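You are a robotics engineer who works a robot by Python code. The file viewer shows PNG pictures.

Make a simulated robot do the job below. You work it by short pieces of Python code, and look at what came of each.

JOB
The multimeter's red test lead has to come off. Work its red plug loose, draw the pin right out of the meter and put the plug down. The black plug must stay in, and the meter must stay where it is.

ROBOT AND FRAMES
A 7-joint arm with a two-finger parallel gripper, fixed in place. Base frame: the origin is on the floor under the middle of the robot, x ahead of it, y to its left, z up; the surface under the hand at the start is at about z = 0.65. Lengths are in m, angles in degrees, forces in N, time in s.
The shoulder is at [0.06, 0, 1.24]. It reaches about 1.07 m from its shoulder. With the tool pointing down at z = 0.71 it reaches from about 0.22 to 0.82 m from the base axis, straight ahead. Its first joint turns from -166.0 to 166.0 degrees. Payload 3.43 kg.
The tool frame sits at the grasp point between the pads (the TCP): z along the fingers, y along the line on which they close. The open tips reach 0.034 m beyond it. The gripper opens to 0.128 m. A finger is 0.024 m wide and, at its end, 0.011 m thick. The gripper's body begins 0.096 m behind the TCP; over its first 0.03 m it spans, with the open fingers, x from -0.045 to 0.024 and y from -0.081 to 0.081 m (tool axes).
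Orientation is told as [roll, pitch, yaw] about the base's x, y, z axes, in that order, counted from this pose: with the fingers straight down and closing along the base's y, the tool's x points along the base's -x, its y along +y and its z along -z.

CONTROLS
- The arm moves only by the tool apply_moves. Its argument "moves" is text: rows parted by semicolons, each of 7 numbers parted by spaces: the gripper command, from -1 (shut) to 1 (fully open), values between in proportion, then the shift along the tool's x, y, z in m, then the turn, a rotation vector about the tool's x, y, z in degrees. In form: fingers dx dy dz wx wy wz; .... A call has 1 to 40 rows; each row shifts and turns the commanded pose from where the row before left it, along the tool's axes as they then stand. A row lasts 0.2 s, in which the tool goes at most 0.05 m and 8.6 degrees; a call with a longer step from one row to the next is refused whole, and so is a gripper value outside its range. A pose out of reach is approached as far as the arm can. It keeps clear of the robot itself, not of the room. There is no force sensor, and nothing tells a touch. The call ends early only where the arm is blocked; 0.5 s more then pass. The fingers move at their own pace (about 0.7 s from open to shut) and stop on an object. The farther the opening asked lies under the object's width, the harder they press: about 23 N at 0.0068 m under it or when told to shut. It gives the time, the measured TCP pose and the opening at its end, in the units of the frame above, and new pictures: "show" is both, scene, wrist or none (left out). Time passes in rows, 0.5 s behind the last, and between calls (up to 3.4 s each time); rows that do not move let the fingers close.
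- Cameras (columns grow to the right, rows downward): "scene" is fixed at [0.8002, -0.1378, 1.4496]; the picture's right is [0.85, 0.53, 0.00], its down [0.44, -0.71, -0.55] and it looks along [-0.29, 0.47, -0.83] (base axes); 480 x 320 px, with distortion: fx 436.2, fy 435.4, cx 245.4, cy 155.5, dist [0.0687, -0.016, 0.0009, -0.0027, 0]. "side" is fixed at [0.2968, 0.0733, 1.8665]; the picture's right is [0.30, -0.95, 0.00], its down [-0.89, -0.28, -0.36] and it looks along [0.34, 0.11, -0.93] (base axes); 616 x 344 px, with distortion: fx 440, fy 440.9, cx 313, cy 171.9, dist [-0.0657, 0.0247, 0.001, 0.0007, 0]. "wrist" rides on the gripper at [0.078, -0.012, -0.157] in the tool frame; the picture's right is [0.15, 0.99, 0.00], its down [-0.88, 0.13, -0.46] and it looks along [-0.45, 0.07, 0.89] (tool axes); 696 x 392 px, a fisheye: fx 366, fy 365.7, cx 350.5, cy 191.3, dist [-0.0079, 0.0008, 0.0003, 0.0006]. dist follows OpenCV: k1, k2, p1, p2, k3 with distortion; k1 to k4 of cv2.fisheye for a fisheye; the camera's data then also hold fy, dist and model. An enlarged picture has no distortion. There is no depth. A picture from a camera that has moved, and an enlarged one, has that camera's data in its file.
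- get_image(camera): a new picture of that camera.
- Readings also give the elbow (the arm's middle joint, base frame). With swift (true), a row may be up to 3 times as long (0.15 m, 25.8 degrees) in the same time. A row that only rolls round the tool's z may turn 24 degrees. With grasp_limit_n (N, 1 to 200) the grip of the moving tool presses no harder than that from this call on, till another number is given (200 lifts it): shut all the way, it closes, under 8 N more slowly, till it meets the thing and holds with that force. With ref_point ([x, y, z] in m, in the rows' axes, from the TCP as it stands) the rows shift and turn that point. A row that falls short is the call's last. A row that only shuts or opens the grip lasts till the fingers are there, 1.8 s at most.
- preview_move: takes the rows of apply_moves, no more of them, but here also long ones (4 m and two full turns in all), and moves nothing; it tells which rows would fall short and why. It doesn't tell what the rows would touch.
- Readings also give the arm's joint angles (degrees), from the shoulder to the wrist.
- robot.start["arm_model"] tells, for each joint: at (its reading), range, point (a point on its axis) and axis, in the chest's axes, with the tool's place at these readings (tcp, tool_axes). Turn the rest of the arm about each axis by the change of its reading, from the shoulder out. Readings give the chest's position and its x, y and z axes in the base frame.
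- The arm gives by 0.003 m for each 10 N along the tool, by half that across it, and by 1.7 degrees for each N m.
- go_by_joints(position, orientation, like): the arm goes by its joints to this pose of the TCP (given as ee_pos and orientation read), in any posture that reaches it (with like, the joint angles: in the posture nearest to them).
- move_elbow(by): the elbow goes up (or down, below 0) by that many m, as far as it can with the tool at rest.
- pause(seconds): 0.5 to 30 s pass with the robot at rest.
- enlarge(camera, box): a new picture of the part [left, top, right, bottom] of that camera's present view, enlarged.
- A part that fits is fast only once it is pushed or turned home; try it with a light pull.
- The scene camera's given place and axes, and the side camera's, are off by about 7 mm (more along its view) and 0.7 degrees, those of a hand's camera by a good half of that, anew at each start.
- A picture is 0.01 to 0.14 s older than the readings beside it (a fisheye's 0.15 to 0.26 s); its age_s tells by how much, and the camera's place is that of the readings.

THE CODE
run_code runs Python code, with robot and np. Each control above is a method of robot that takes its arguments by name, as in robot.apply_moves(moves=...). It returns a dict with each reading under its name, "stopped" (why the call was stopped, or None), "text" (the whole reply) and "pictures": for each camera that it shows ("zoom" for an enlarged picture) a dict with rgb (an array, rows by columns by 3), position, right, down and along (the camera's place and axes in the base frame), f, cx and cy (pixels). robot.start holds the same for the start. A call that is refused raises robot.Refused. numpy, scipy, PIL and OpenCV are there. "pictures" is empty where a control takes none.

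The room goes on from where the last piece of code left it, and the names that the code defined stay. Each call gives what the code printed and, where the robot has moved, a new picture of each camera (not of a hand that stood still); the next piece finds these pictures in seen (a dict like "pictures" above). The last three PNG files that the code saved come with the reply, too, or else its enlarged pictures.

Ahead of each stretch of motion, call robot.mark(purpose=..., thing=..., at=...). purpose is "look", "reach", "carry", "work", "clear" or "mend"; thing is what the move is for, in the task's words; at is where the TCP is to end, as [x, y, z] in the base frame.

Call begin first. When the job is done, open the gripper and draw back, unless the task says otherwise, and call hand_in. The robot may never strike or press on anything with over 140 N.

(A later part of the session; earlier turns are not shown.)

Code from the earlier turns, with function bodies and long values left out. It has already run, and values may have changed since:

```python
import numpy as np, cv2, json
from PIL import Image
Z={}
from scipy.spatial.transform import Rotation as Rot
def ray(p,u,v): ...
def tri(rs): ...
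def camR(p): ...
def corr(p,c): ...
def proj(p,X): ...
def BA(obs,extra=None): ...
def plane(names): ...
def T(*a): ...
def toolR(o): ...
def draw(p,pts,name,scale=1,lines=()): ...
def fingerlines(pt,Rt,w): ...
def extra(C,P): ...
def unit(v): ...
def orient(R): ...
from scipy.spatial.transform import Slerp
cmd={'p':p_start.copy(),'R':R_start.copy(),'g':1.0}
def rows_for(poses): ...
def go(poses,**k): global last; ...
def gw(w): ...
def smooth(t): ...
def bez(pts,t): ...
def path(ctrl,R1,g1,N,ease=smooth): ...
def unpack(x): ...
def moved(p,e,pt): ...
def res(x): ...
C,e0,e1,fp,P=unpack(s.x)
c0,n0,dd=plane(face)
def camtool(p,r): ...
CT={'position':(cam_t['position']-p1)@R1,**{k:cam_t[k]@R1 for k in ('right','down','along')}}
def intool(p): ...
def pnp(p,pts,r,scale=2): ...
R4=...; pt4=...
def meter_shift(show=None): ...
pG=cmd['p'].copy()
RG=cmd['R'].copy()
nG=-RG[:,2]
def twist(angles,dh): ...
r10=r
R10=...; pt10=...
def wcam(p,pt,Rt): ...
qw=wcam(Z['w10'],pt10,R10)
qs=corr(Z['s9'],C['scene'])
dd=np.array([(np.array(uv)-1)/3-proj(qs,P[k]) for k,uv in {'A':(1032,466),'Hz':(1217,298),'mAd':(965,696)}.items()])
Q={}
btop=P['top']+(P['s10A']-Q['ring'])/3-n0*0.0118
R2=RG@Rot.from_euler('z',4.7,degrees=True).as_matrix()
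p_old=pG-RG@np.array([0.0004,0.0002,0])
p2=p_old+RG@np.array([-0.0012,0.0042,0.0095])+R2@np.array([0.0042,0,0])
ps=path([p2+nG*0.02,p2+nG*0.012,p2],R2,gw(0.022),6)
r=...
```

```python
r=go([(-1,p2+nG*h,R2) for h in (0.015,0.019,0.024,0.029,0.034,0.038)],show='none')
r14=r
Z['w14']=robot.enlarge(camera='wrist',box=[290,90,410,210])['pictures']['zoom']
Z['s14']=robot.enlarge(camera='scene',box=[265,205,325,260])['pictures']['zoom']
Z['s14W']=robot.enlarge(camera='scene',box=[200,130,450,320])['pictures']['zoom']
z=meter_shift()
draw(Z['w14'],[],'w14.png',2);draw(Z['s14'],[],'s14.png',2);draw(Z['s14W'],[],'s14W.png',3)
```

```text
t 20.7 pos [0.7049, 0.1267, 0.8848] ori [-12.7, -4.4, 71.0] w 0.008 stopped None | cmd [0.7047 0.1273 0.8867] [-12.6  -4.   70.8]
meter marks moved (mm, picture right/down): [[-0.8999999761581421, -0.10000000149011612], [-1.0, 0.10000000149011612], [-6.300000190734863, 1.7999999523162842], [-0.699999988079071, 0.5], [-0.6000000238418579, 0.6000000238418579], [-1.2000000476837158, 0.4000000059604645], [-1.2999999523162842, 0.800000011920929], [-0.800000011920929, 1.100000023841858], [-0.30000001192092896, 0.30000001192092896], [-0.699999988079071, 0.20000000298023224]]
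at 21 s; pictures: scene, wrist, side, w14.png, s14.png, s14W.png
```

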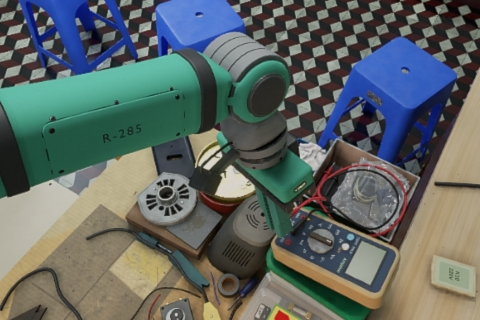

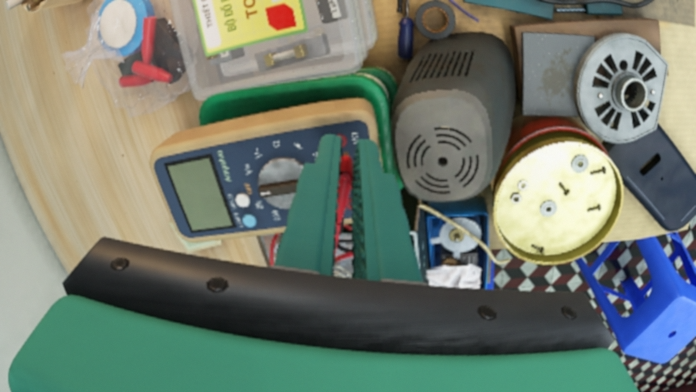

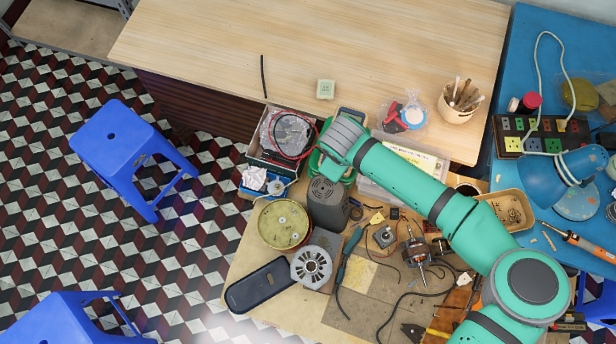

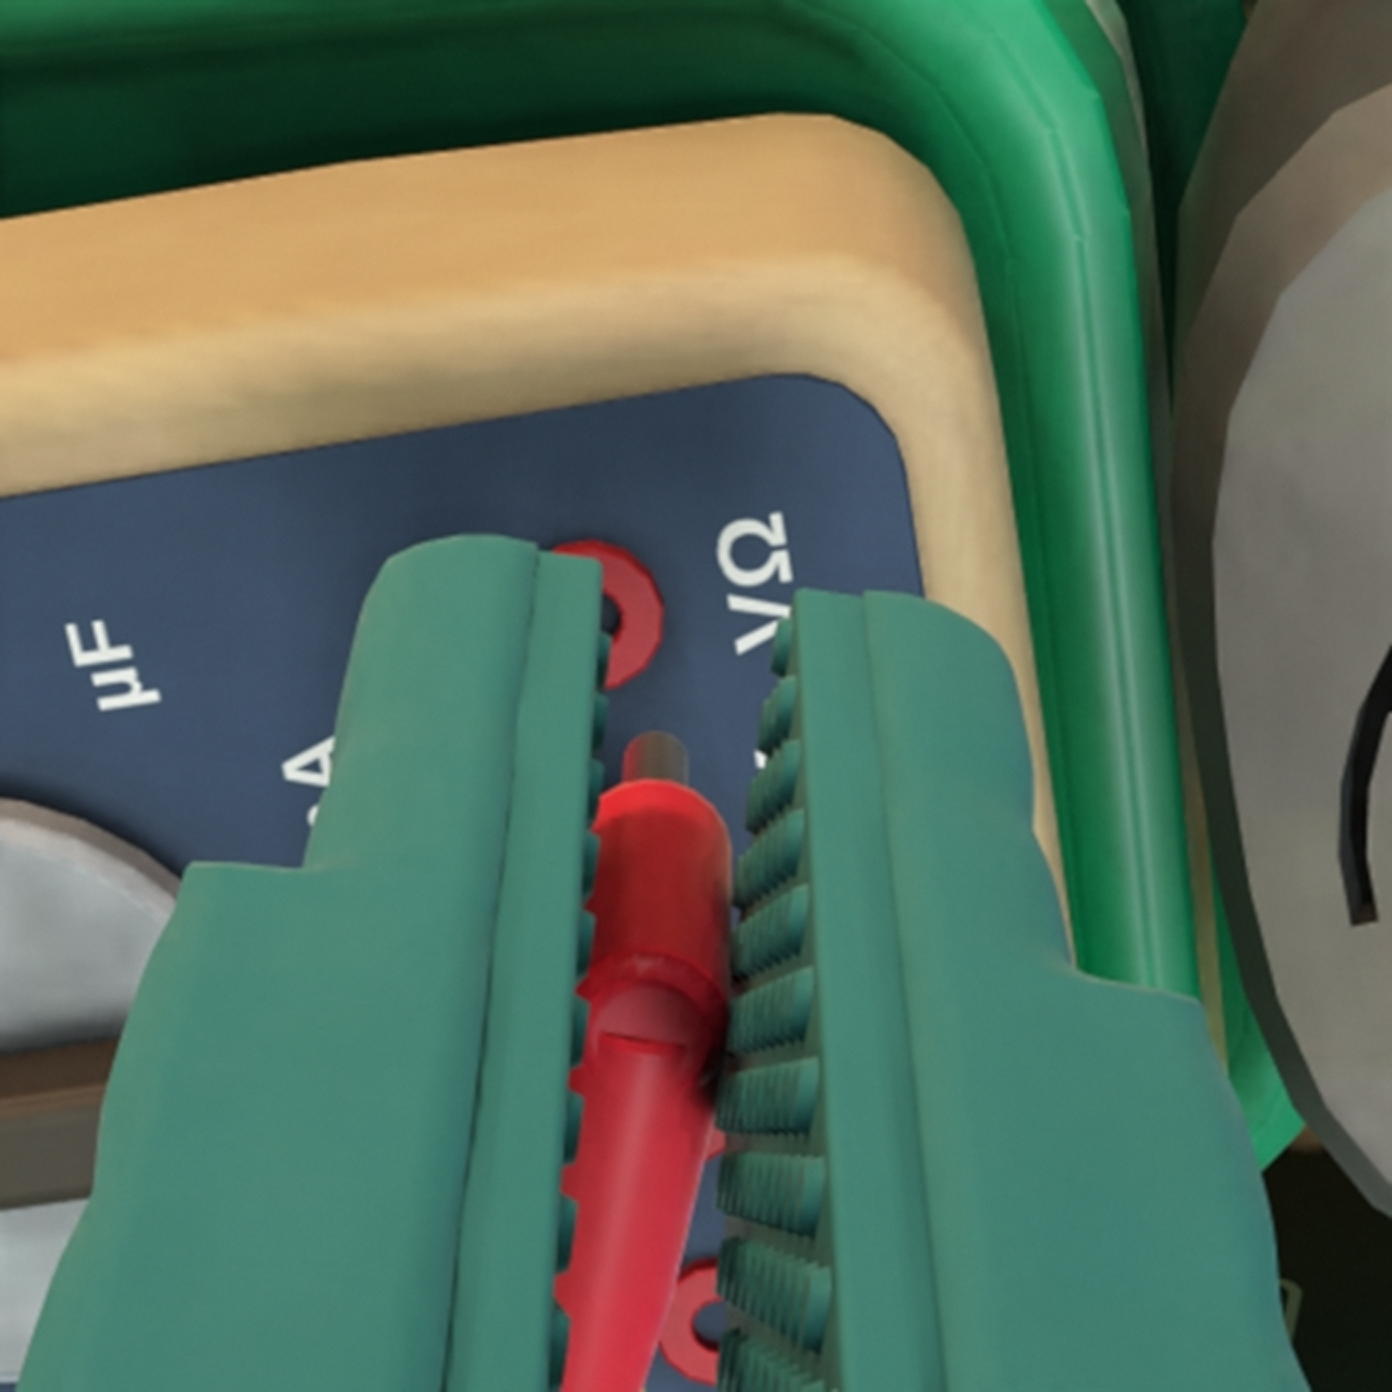

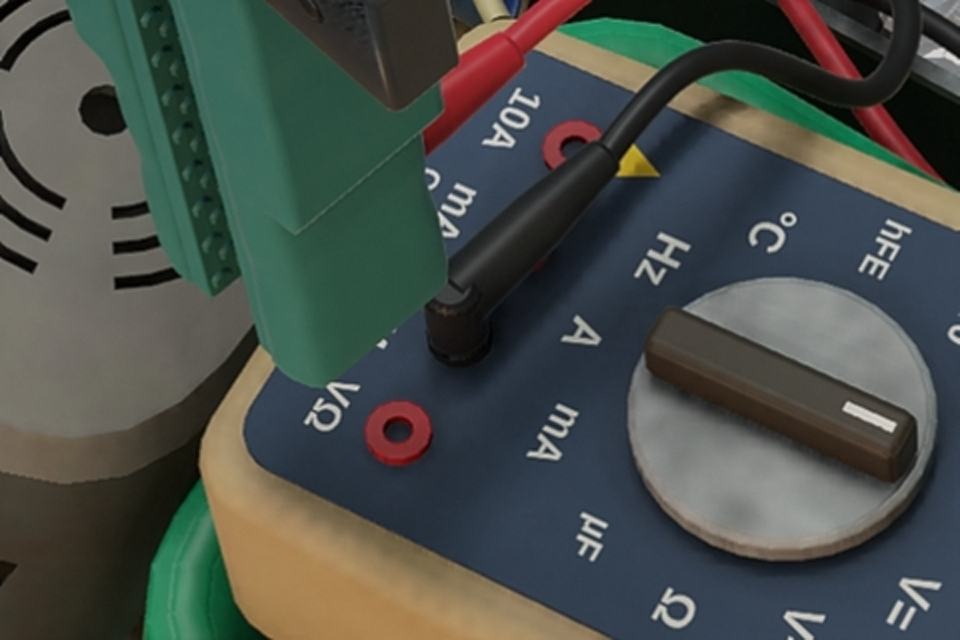

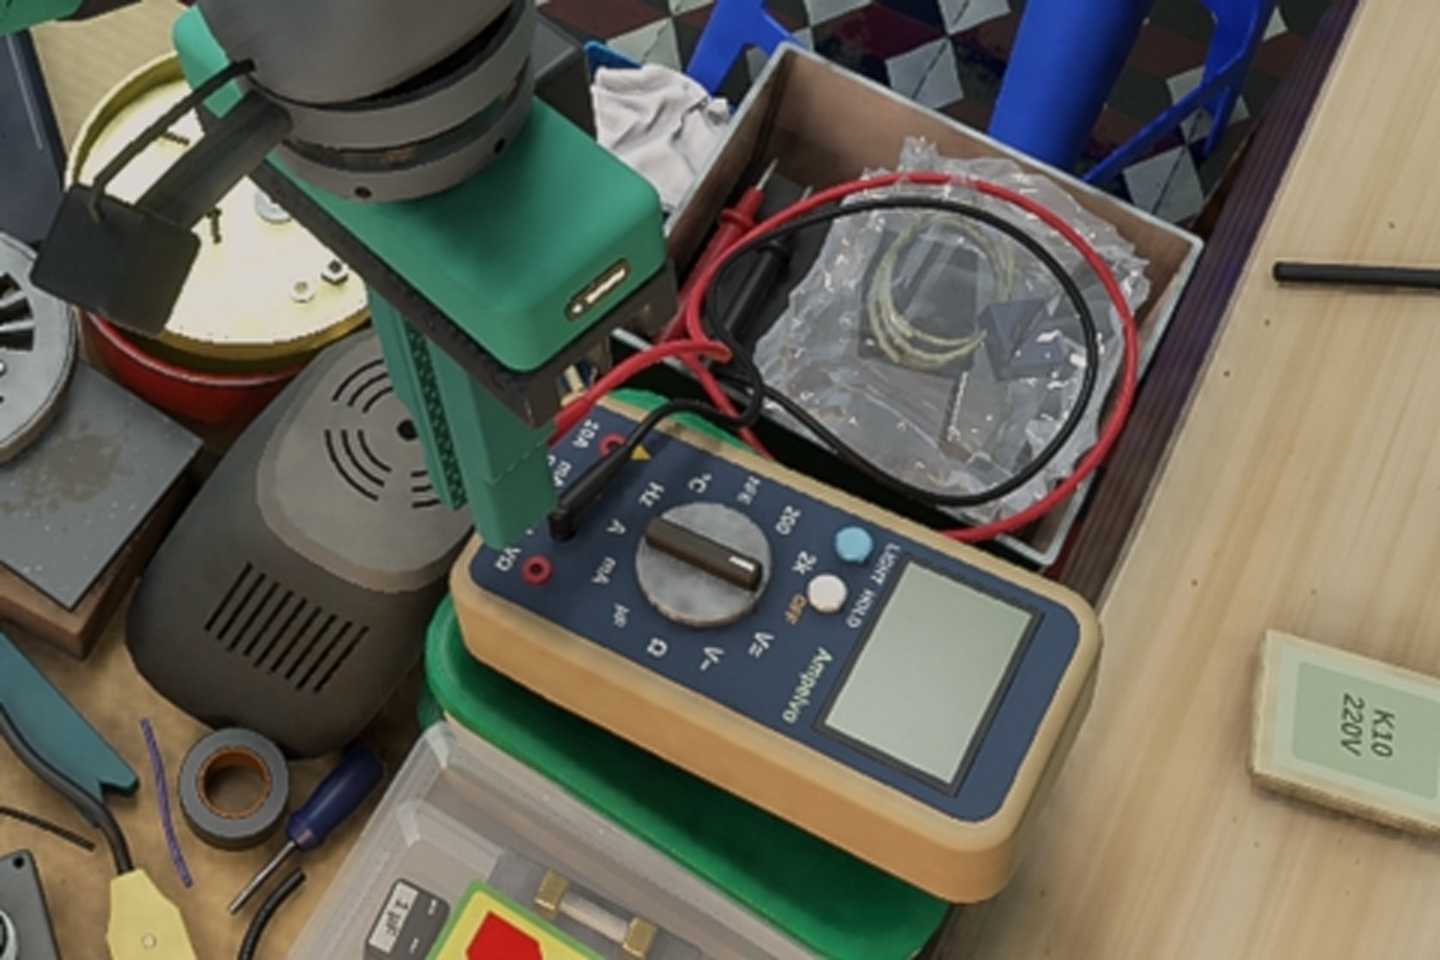

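```python
Z['w14c']=robot.enlarge(camera='wrist',box=[385,85,505,215])['pictures']['zoom']
qc=corr(Z['w14c'],C['wrist'])
def onz(p,u,v,z):
    o,d=ray(p,u,v);return o+d*(z-o[2])/d[2]
zt=P['hole'][2]
# top-down rectified views of the cover's top from three pictures
def rect(p,z,x0=0.60,x1=0.74,y0=0.10,y1=0.24,s=4000):
    xs=np.arange(x0,x1,1/s);ys=np.arange(y1,y0,-1/s)
    X,Y=np.meshgrid(xs,ys);uv=proj(p,np.stack([X,Y,np.full_like(X,z)],-1)).astype(np.float32)
    im=cv2.remap(p['rgb'],uv[...,0],uv[...,1],cv2.INTER_LINEAR).copy()
    for x in np.arange(x0,x1,0.02):
        for y in np.arange(y0,y1,0.02):
            cv2.drawMarker(im,(int((x-x0)*s),int((y1-y)*s)),(255,255,0),cv2.MARKER_CROSS,6)
    for x in np.arange(x0,x1,0.02): cv2.putText(im,'%.2f'%x,(int((x-x0)*s),12),0,0.4,(255,255,0))
    for y in np.arange(y0,y1,0.02): cv2.putText(im,'%.2f'%y,(0,int((y1-y)*s)-3),0,0.4,(255,255,0))
    return im
ims=[rect(corr(Z['sceneW'],C['scene']),zt),rect(corr(Z['wristW'],C['wrist']),zt),rect(qc,zt)]
Image.fromarray(np.hstack(ims)).save('rect.png')
# plug in hand
qt=intool(Z['w14'])
for nm,uv,zz in [('head',(647,1025),0.019),('bot',(660,850),0.0425)]:
    o,d=ray(qt,uv[0]/2,uv[1]/2);print(nm,(o+d*(zz-o[2])/d[2]).round(4))
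o,d=ray(qt,657/2,764/2)
for zz in (.052,.055,.058):print('pin',(o+d*(zz-o[2])/d[2]).round(4))
```

```text
head [-0.0045  0.0004  0.019 ]
bot [-0.0049  0.0008  0.0425]
pin [-0.0037  0.0004  0.052 ]
pin [-0.0049  0.0005  0.055 ]
pin [-0.006   0.0006  0.058 ]
at 21 s; pictures: rect.png
```

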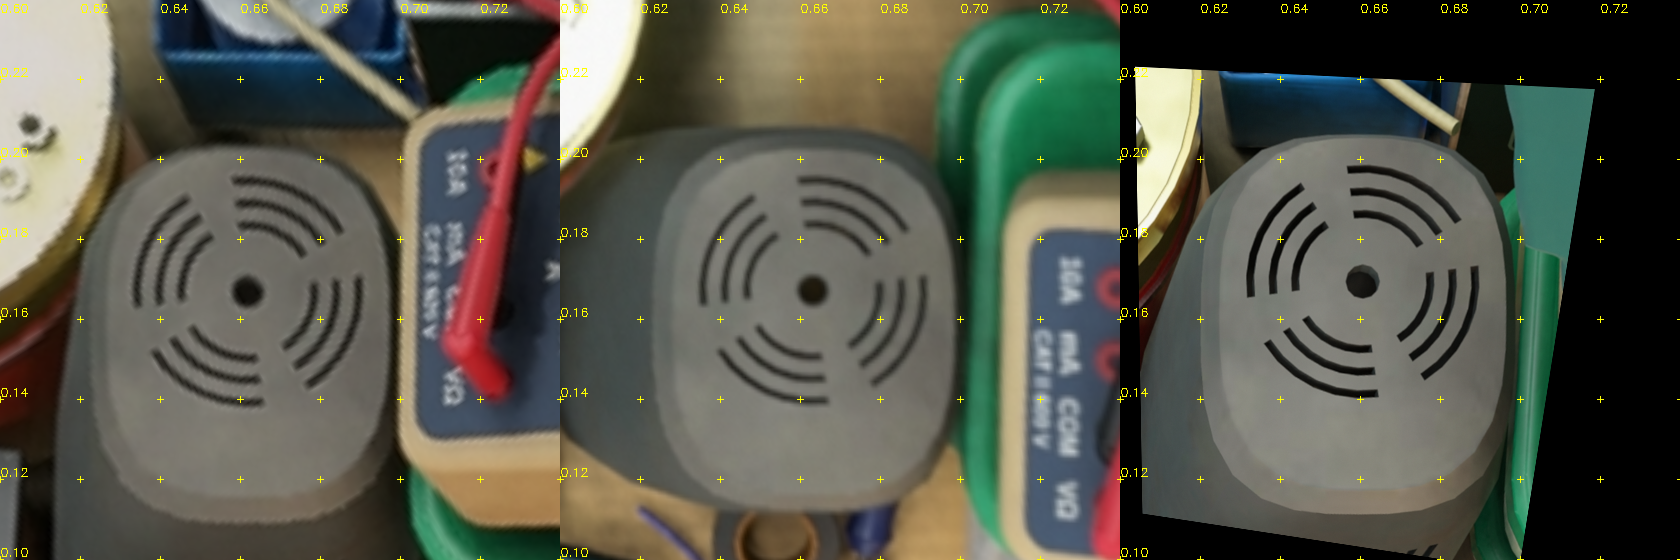

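```python
tip_t=np.array([-0.0049,0.0005,0.055])
hd,pi_,ti=np.radians([72,10,28])
a=np.array([np.cos(hd)*np.cos(pi_),np.sin(hd)*np.cos(pi_),-np.sin(pi_)])
z0=unit(np.array([0,0,-1.])-a*(-a[2]));side=np.cross(z0,a);side*=np.sign(side[0])
zt_=np.cos(ti)*z0+np.sin(ti)*side
R3=np.array([-a,np.cross(zt_,-a),zt_]).T
tip0=cmd['p']+cmd['R']@tip_t
tip1=np.array([0.677,0.140,zt+0.003])
sl=Slerp([0,1],Rot.from_matrix([cmd['R'],R3]));ps=[]
N=10
for i in range(1,N+1):
    t=smooth(i/N);S=sl(min(1,t*1.1)).as_matrix()
    tip=bez([tip0,tip0+[-0.028,0.004,0.008],tip1+[-0.003,0,0.045],tip1],t)
    ps.append((-1,tip-S@tip_t,S))
    fo=tip-S@tip_t+S@np.array([-.0127,-0.017,0.035])
    print(tip.round(4),'outer finger corner',fo.round(4))
p3=ps[-1][1];print(p3,orient(R3))
print('low finger corner when open 24mm',[(p3+R3@np.array([x,0.012+0.011,0.035])).round(4) for x in(-.0127,.0127)])
print(robot.preview_move(moves=rows_for(ps))['text'])
robot.mark(purpose='carry',thing='red plug',at=[float(x) for x in p3.round(4)])
r=go(ps,show='none');r15=r
Z['w15']=robot.enlarge(camera='wrist',box=[280,80,420,220])['pictures']['zoom']
Z['s15']=robot.enlarge(camera='scene',box=[235,180,315,250])['pictures']['zoom']
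Z['d15']=robot.enlarge(camera='side',box=[280,140,370,215])['pictures']['zoom']
draw(Z['w15'],[],'w15.png',2);draw(corr(Z['s15'],C['scene']),[tip1,tip1-[0,0,.003]],'s15.png',3);draw(Z['d15'],[],'d15.png',2)
```

```text
[0.7161 0.132  0.834 ] outer finger corner [0.73   0.1339 0.8579]
[0.7101 0.1329 0.835 ] outer finger corner [0.7236 0.1355 0.859 ]
[0.702  0.1343 0.8345] outer finger corner [0.715  0.1378 0.8587]
[0.6935 0.1358 0.8311] outer finger corner [0.7058 0.1406 0.8555]
[0.6861 0.1373 0.824 ] outer finger corner [0.6977 0.1434 0.8484]
[0.6807 0.1386 0.8133] outer finger corner [0.6916 0.146  0.8377]
[0.6777 0.1394 0.8006] outer finger corner [0.6879 0.148  0.8248]
[0.6767 0.1399 0.788 ] outer finger corner [0.6863 0.1495 0.8121]
[0.6768 0.14   0.7784] outer finger corner [0.6863 0.1497 0.8026]
[0.677  0.14   0.7747] outer finger corner [0.6865 0.1497 0.7988]
[0.65398997 0.15131207 0.82362835] [-28.  10.  72.]
low finger corner when open 24mm [array([0.6519, 0.1575, 0.7804]), array([0.6442, 0.1337, 0.7848])]
every row is in reach
t 23.0 pos [0.6548, 0.1522, 0.8226] ori [-28.0, 9.8, 72.0] w 0.008 stopped None | cmd [0.654  0.1513 0.8236] [-28.  10.  72.]
at 23 s; pictures: scene, wrist, side, w15.png, s15.png, d15.png
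```

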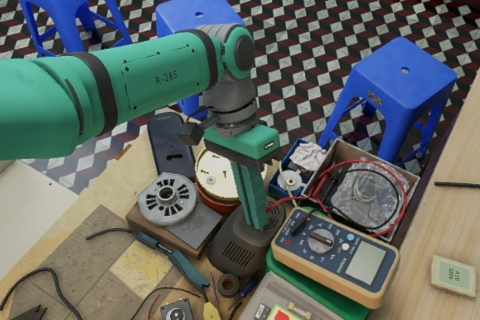

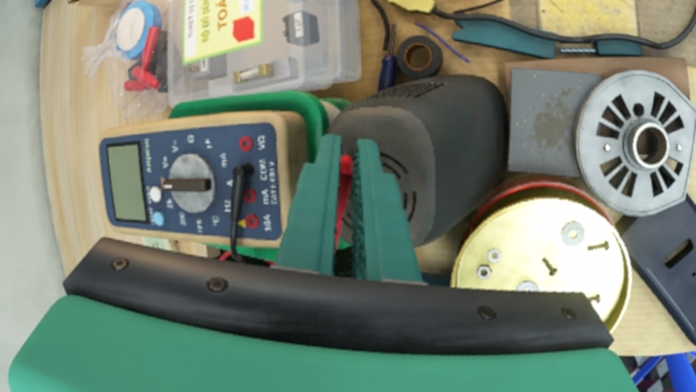

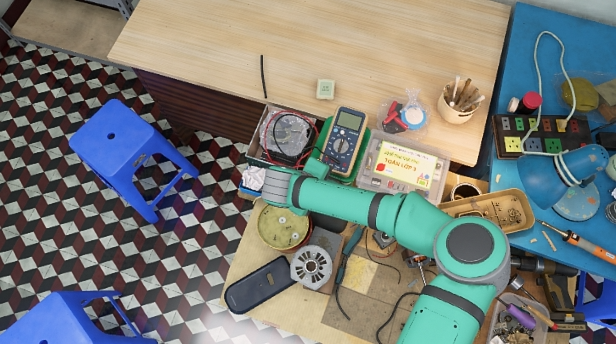

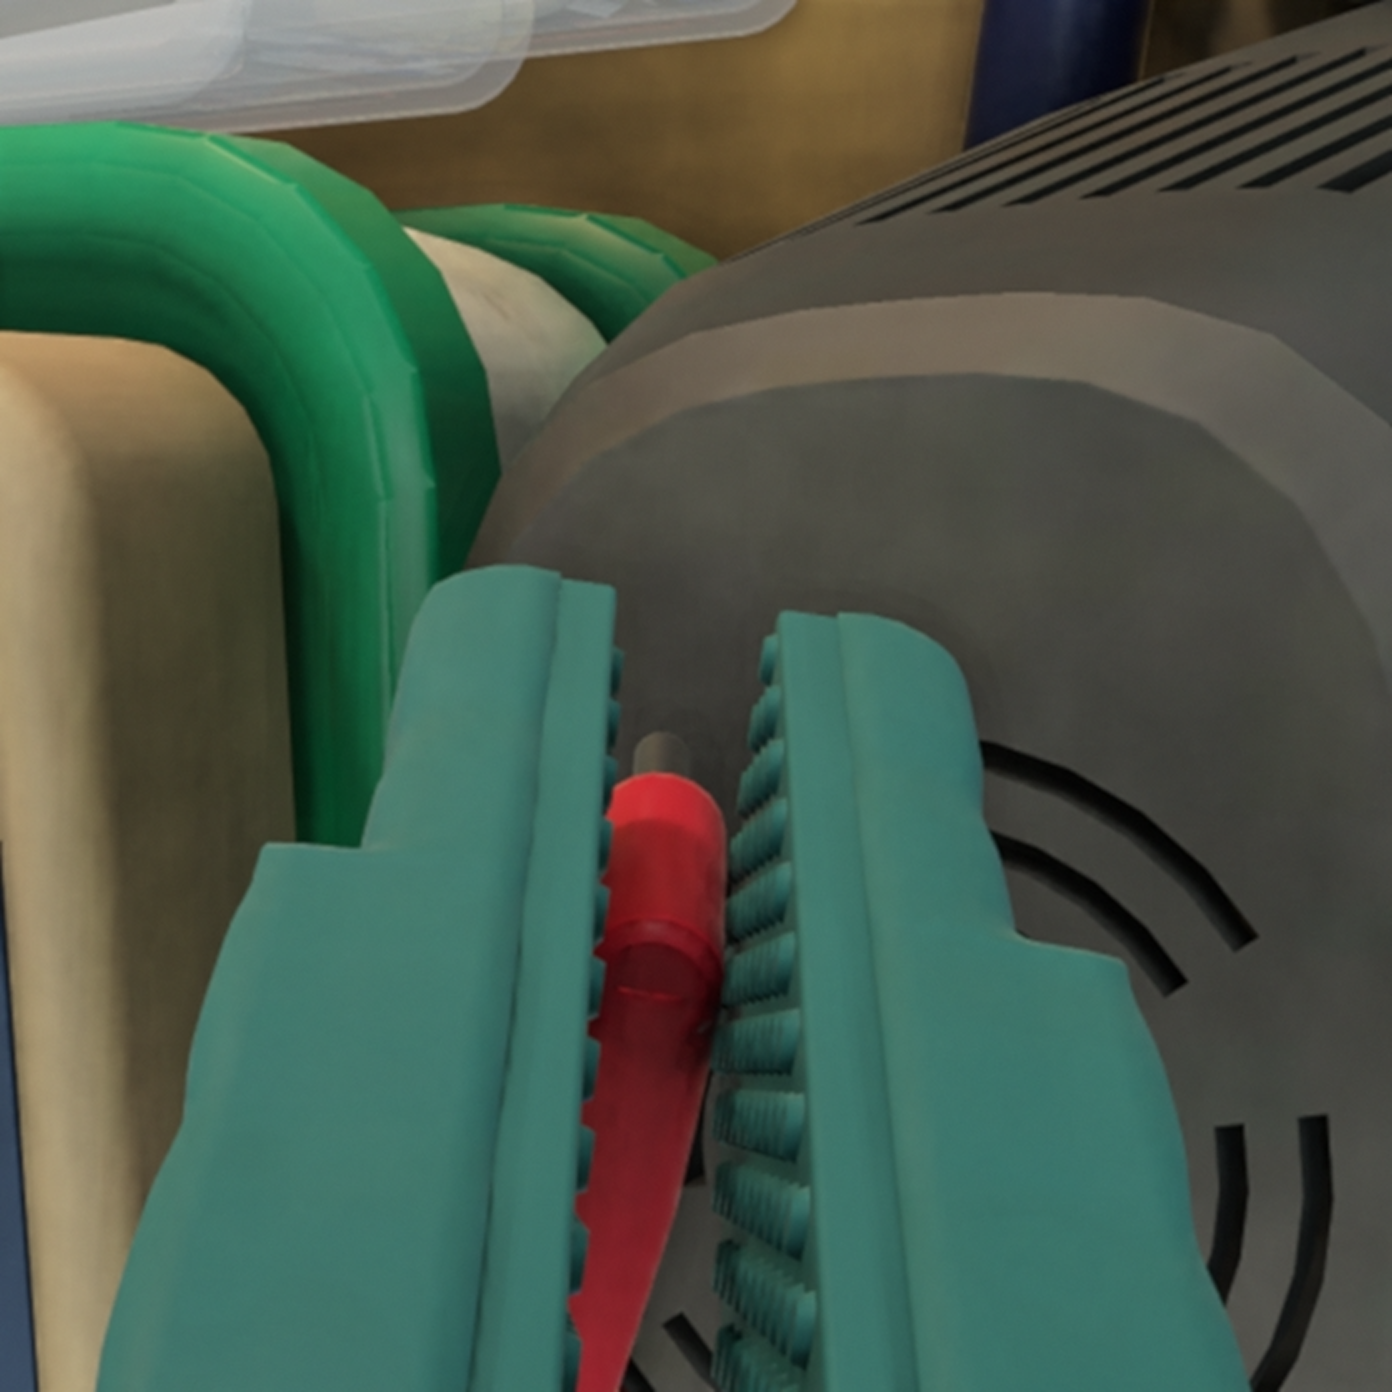

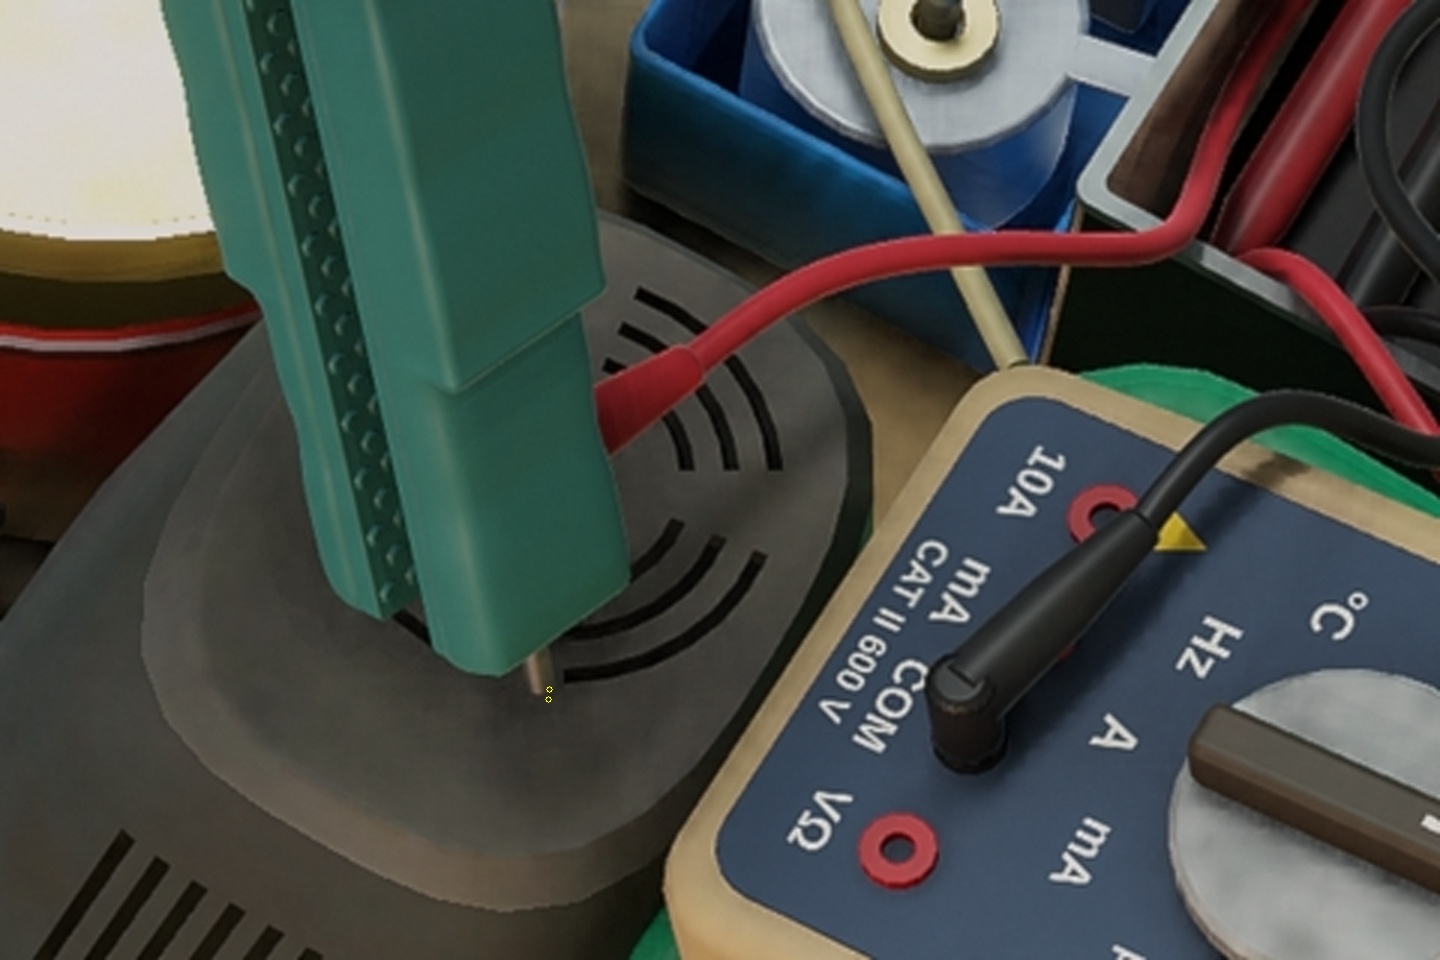

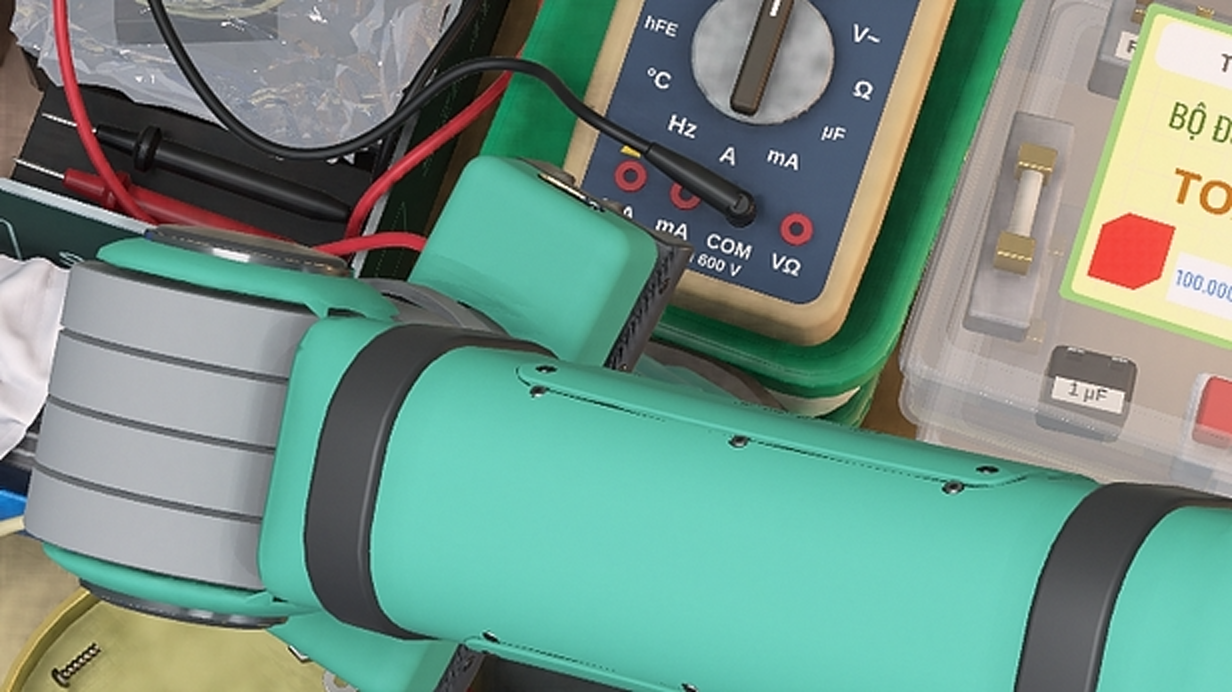

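```python
p4=p3-np.array([0,0,0.0025])
r=go([(-1,p4,R3)],show='none')
robot.mark(purpose='clear',thing='red plug',at=[float(x) for x in (p4-R3[:,2]*0.05+[0,0,0.06]).round(4)])
r=go([(gw(0.012),p4,R3),(gw(0.016),p4,R3),(gw(0.020),p4,R3),(gw(0.024),p4,R3)],show='none')
Z['w16']=robot.enlarge(camera='wrist',box=[280,80,420,220])['pictures']['zoom']
Z['s16']=robot.enlarge(camera='scene',box=[235,180,315,250])['pictures']['zoom']
draw(Z['w16'],[],'w16.png',2);draw(Z['s16'],[],'s16.png',3)
```

```text
t 23.5 pos [0.6547, 0.152, 0.8193] ori [-28.0, 9.8, 72.0] w 0.008 stopped None | cmd [0.654  0.1513 0.8211] [-28.  10.  72.]
t 24.7 pos [0.6546, 0.152, 0.8189] ori [-28.0, 9.8, 72.0] w 0.0241 stopped None | cmd [0.654  0.1513 0.8211] [-28.  10.  72.]
at 25 s; pictures: scene, wrist, side, w16.png, s16.png
```

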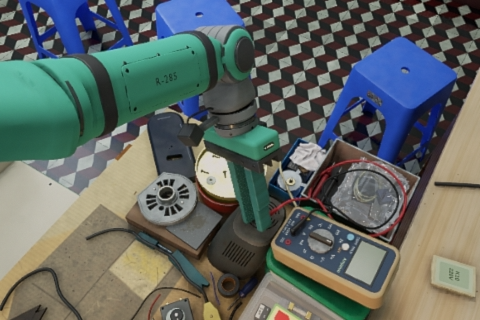

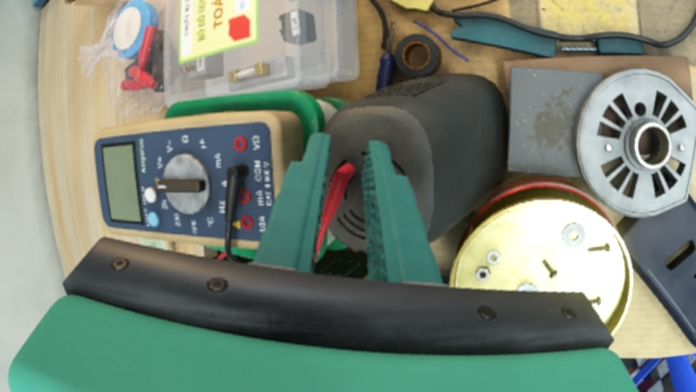

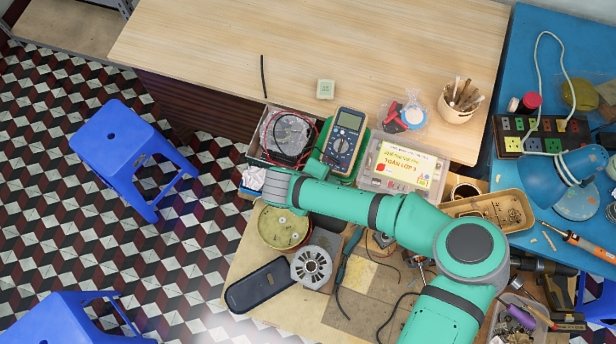

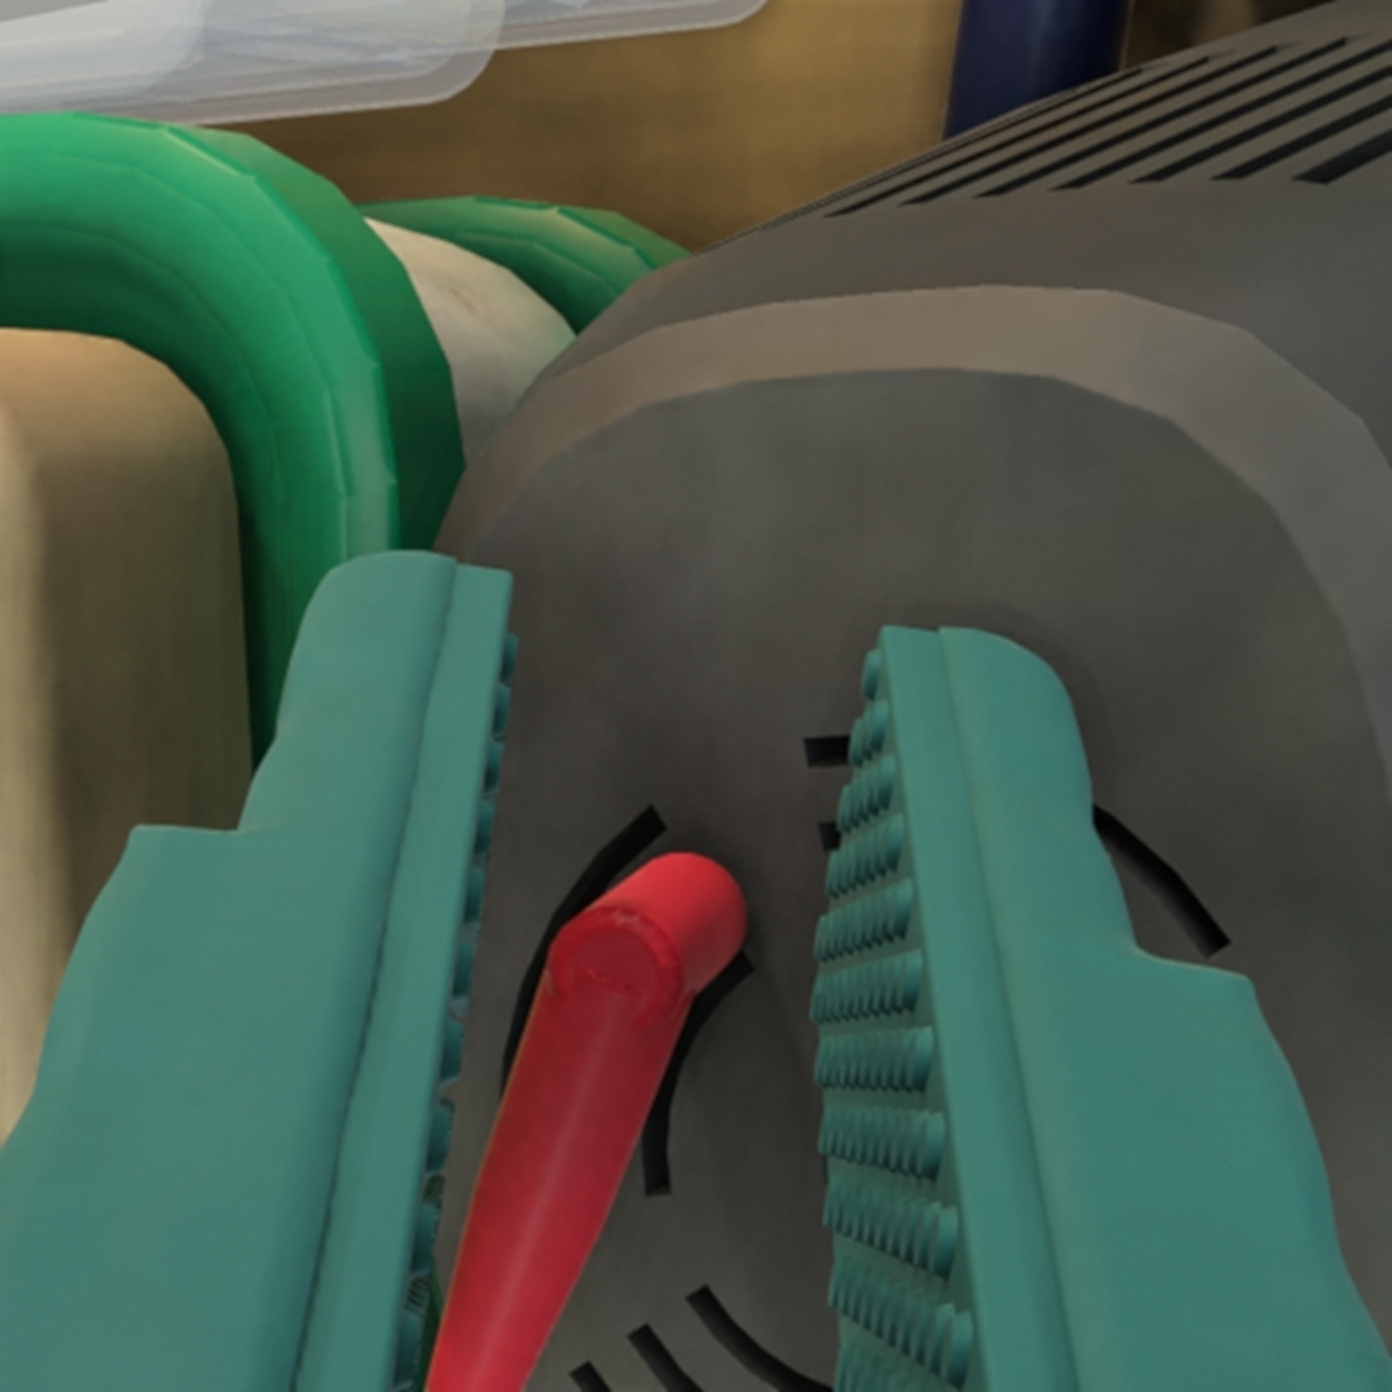

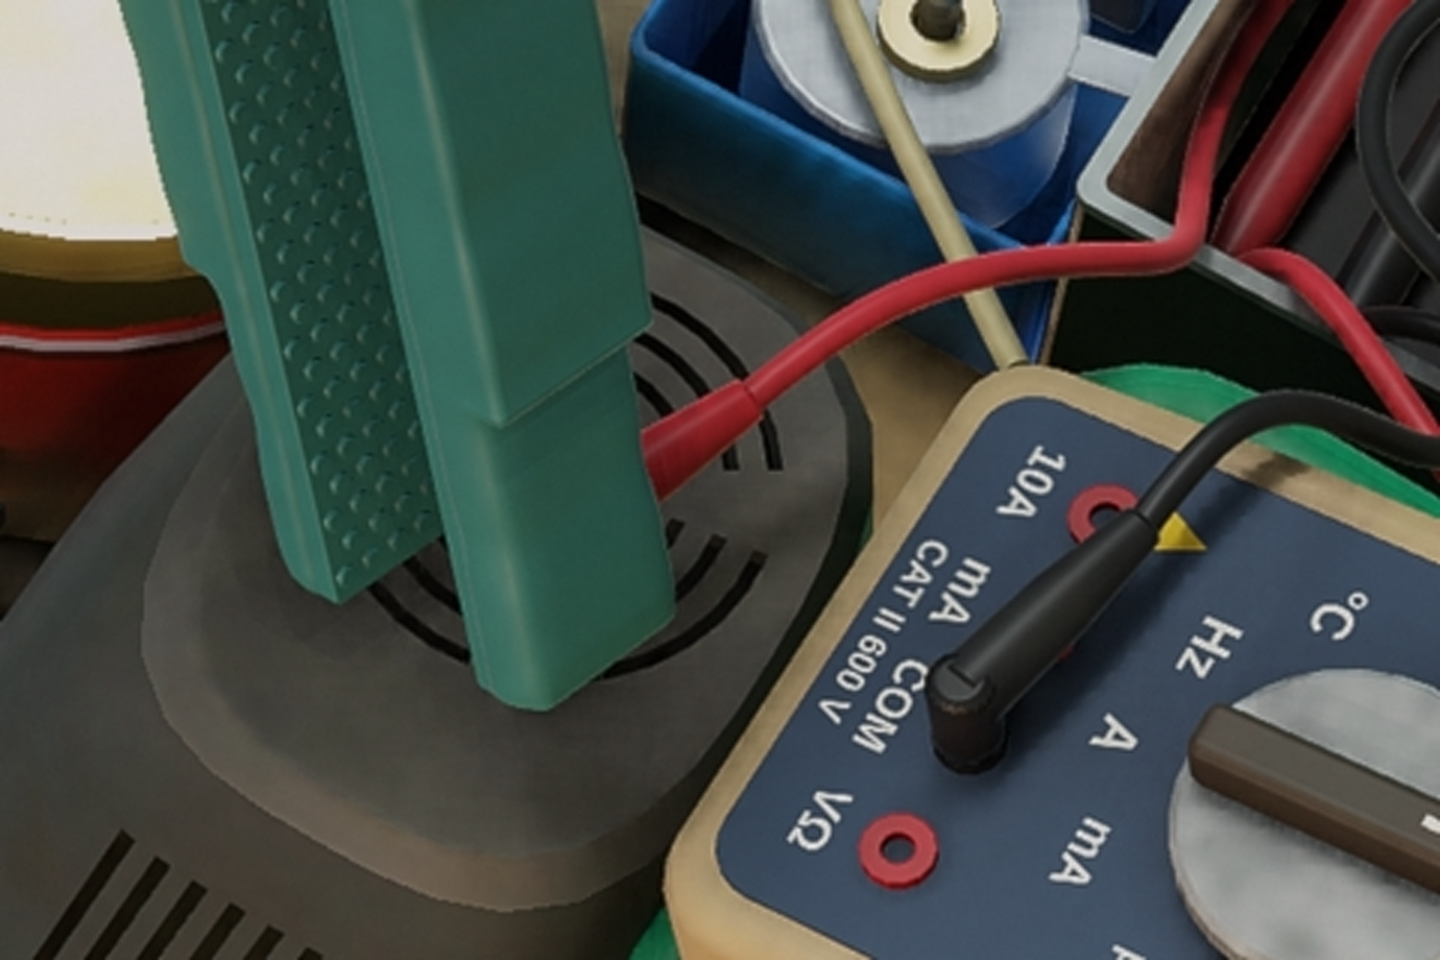

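```python
p5=p4-R3[:,2]*0.05+np.array([0,0,0.06])
ps=path([p4+[-0.003,0,0.04],p5],R3,gw(0.024),7)
gs=[0.024,0.028,0.045,0.075,0.105,0.128,0.128]
ps=[(gw(w_),q,S) for w_,(g_,q,S) in zip(gs,ps)]
r=go(ps,show='none')
Z['s17']=robot.enlarge(camera='scene',box=[235,180,315,250])['pictures']['zoom']
Z['w17']=robot.enlarge(camera='wrist',box=[240,70,420,230])['pictures']['zoom']
z=meter_shift()
draw(Z['w17'],[],'w17.png',2);draw(Z['s17'],[],'s17.png',3)
```

```text
t 26.4 pos [0.634, 0.1665, 0.9234] ori [-27.9, 9.8, 72.2] w 0.1274 stopped None | cmd [0.634  0.1659 0.9246] [-28.  10.  72.]
meter marks moved (mm, picture right/down): [[-0.8999999761581421, -0.10000000149011612], [-1.0, 0.10000000149011612], [-44.20000076293945, 81.5999984741211], [-0.699999988079071, 0.5], [-0.6000000238418579, 0.6000000238418579], [-1.2000000476837158, 0.4000000059604645], [-1.2999999523162842, 0.800000011920929], [-0.800000011920929, 1.100000023841858], [-0.30000001192092896, 0.30000001192092896], [-0.699999988079071, 0.20000000298023224]]
at 26 s; pictures: scene, wrist, side, w17.png, s17.png
```

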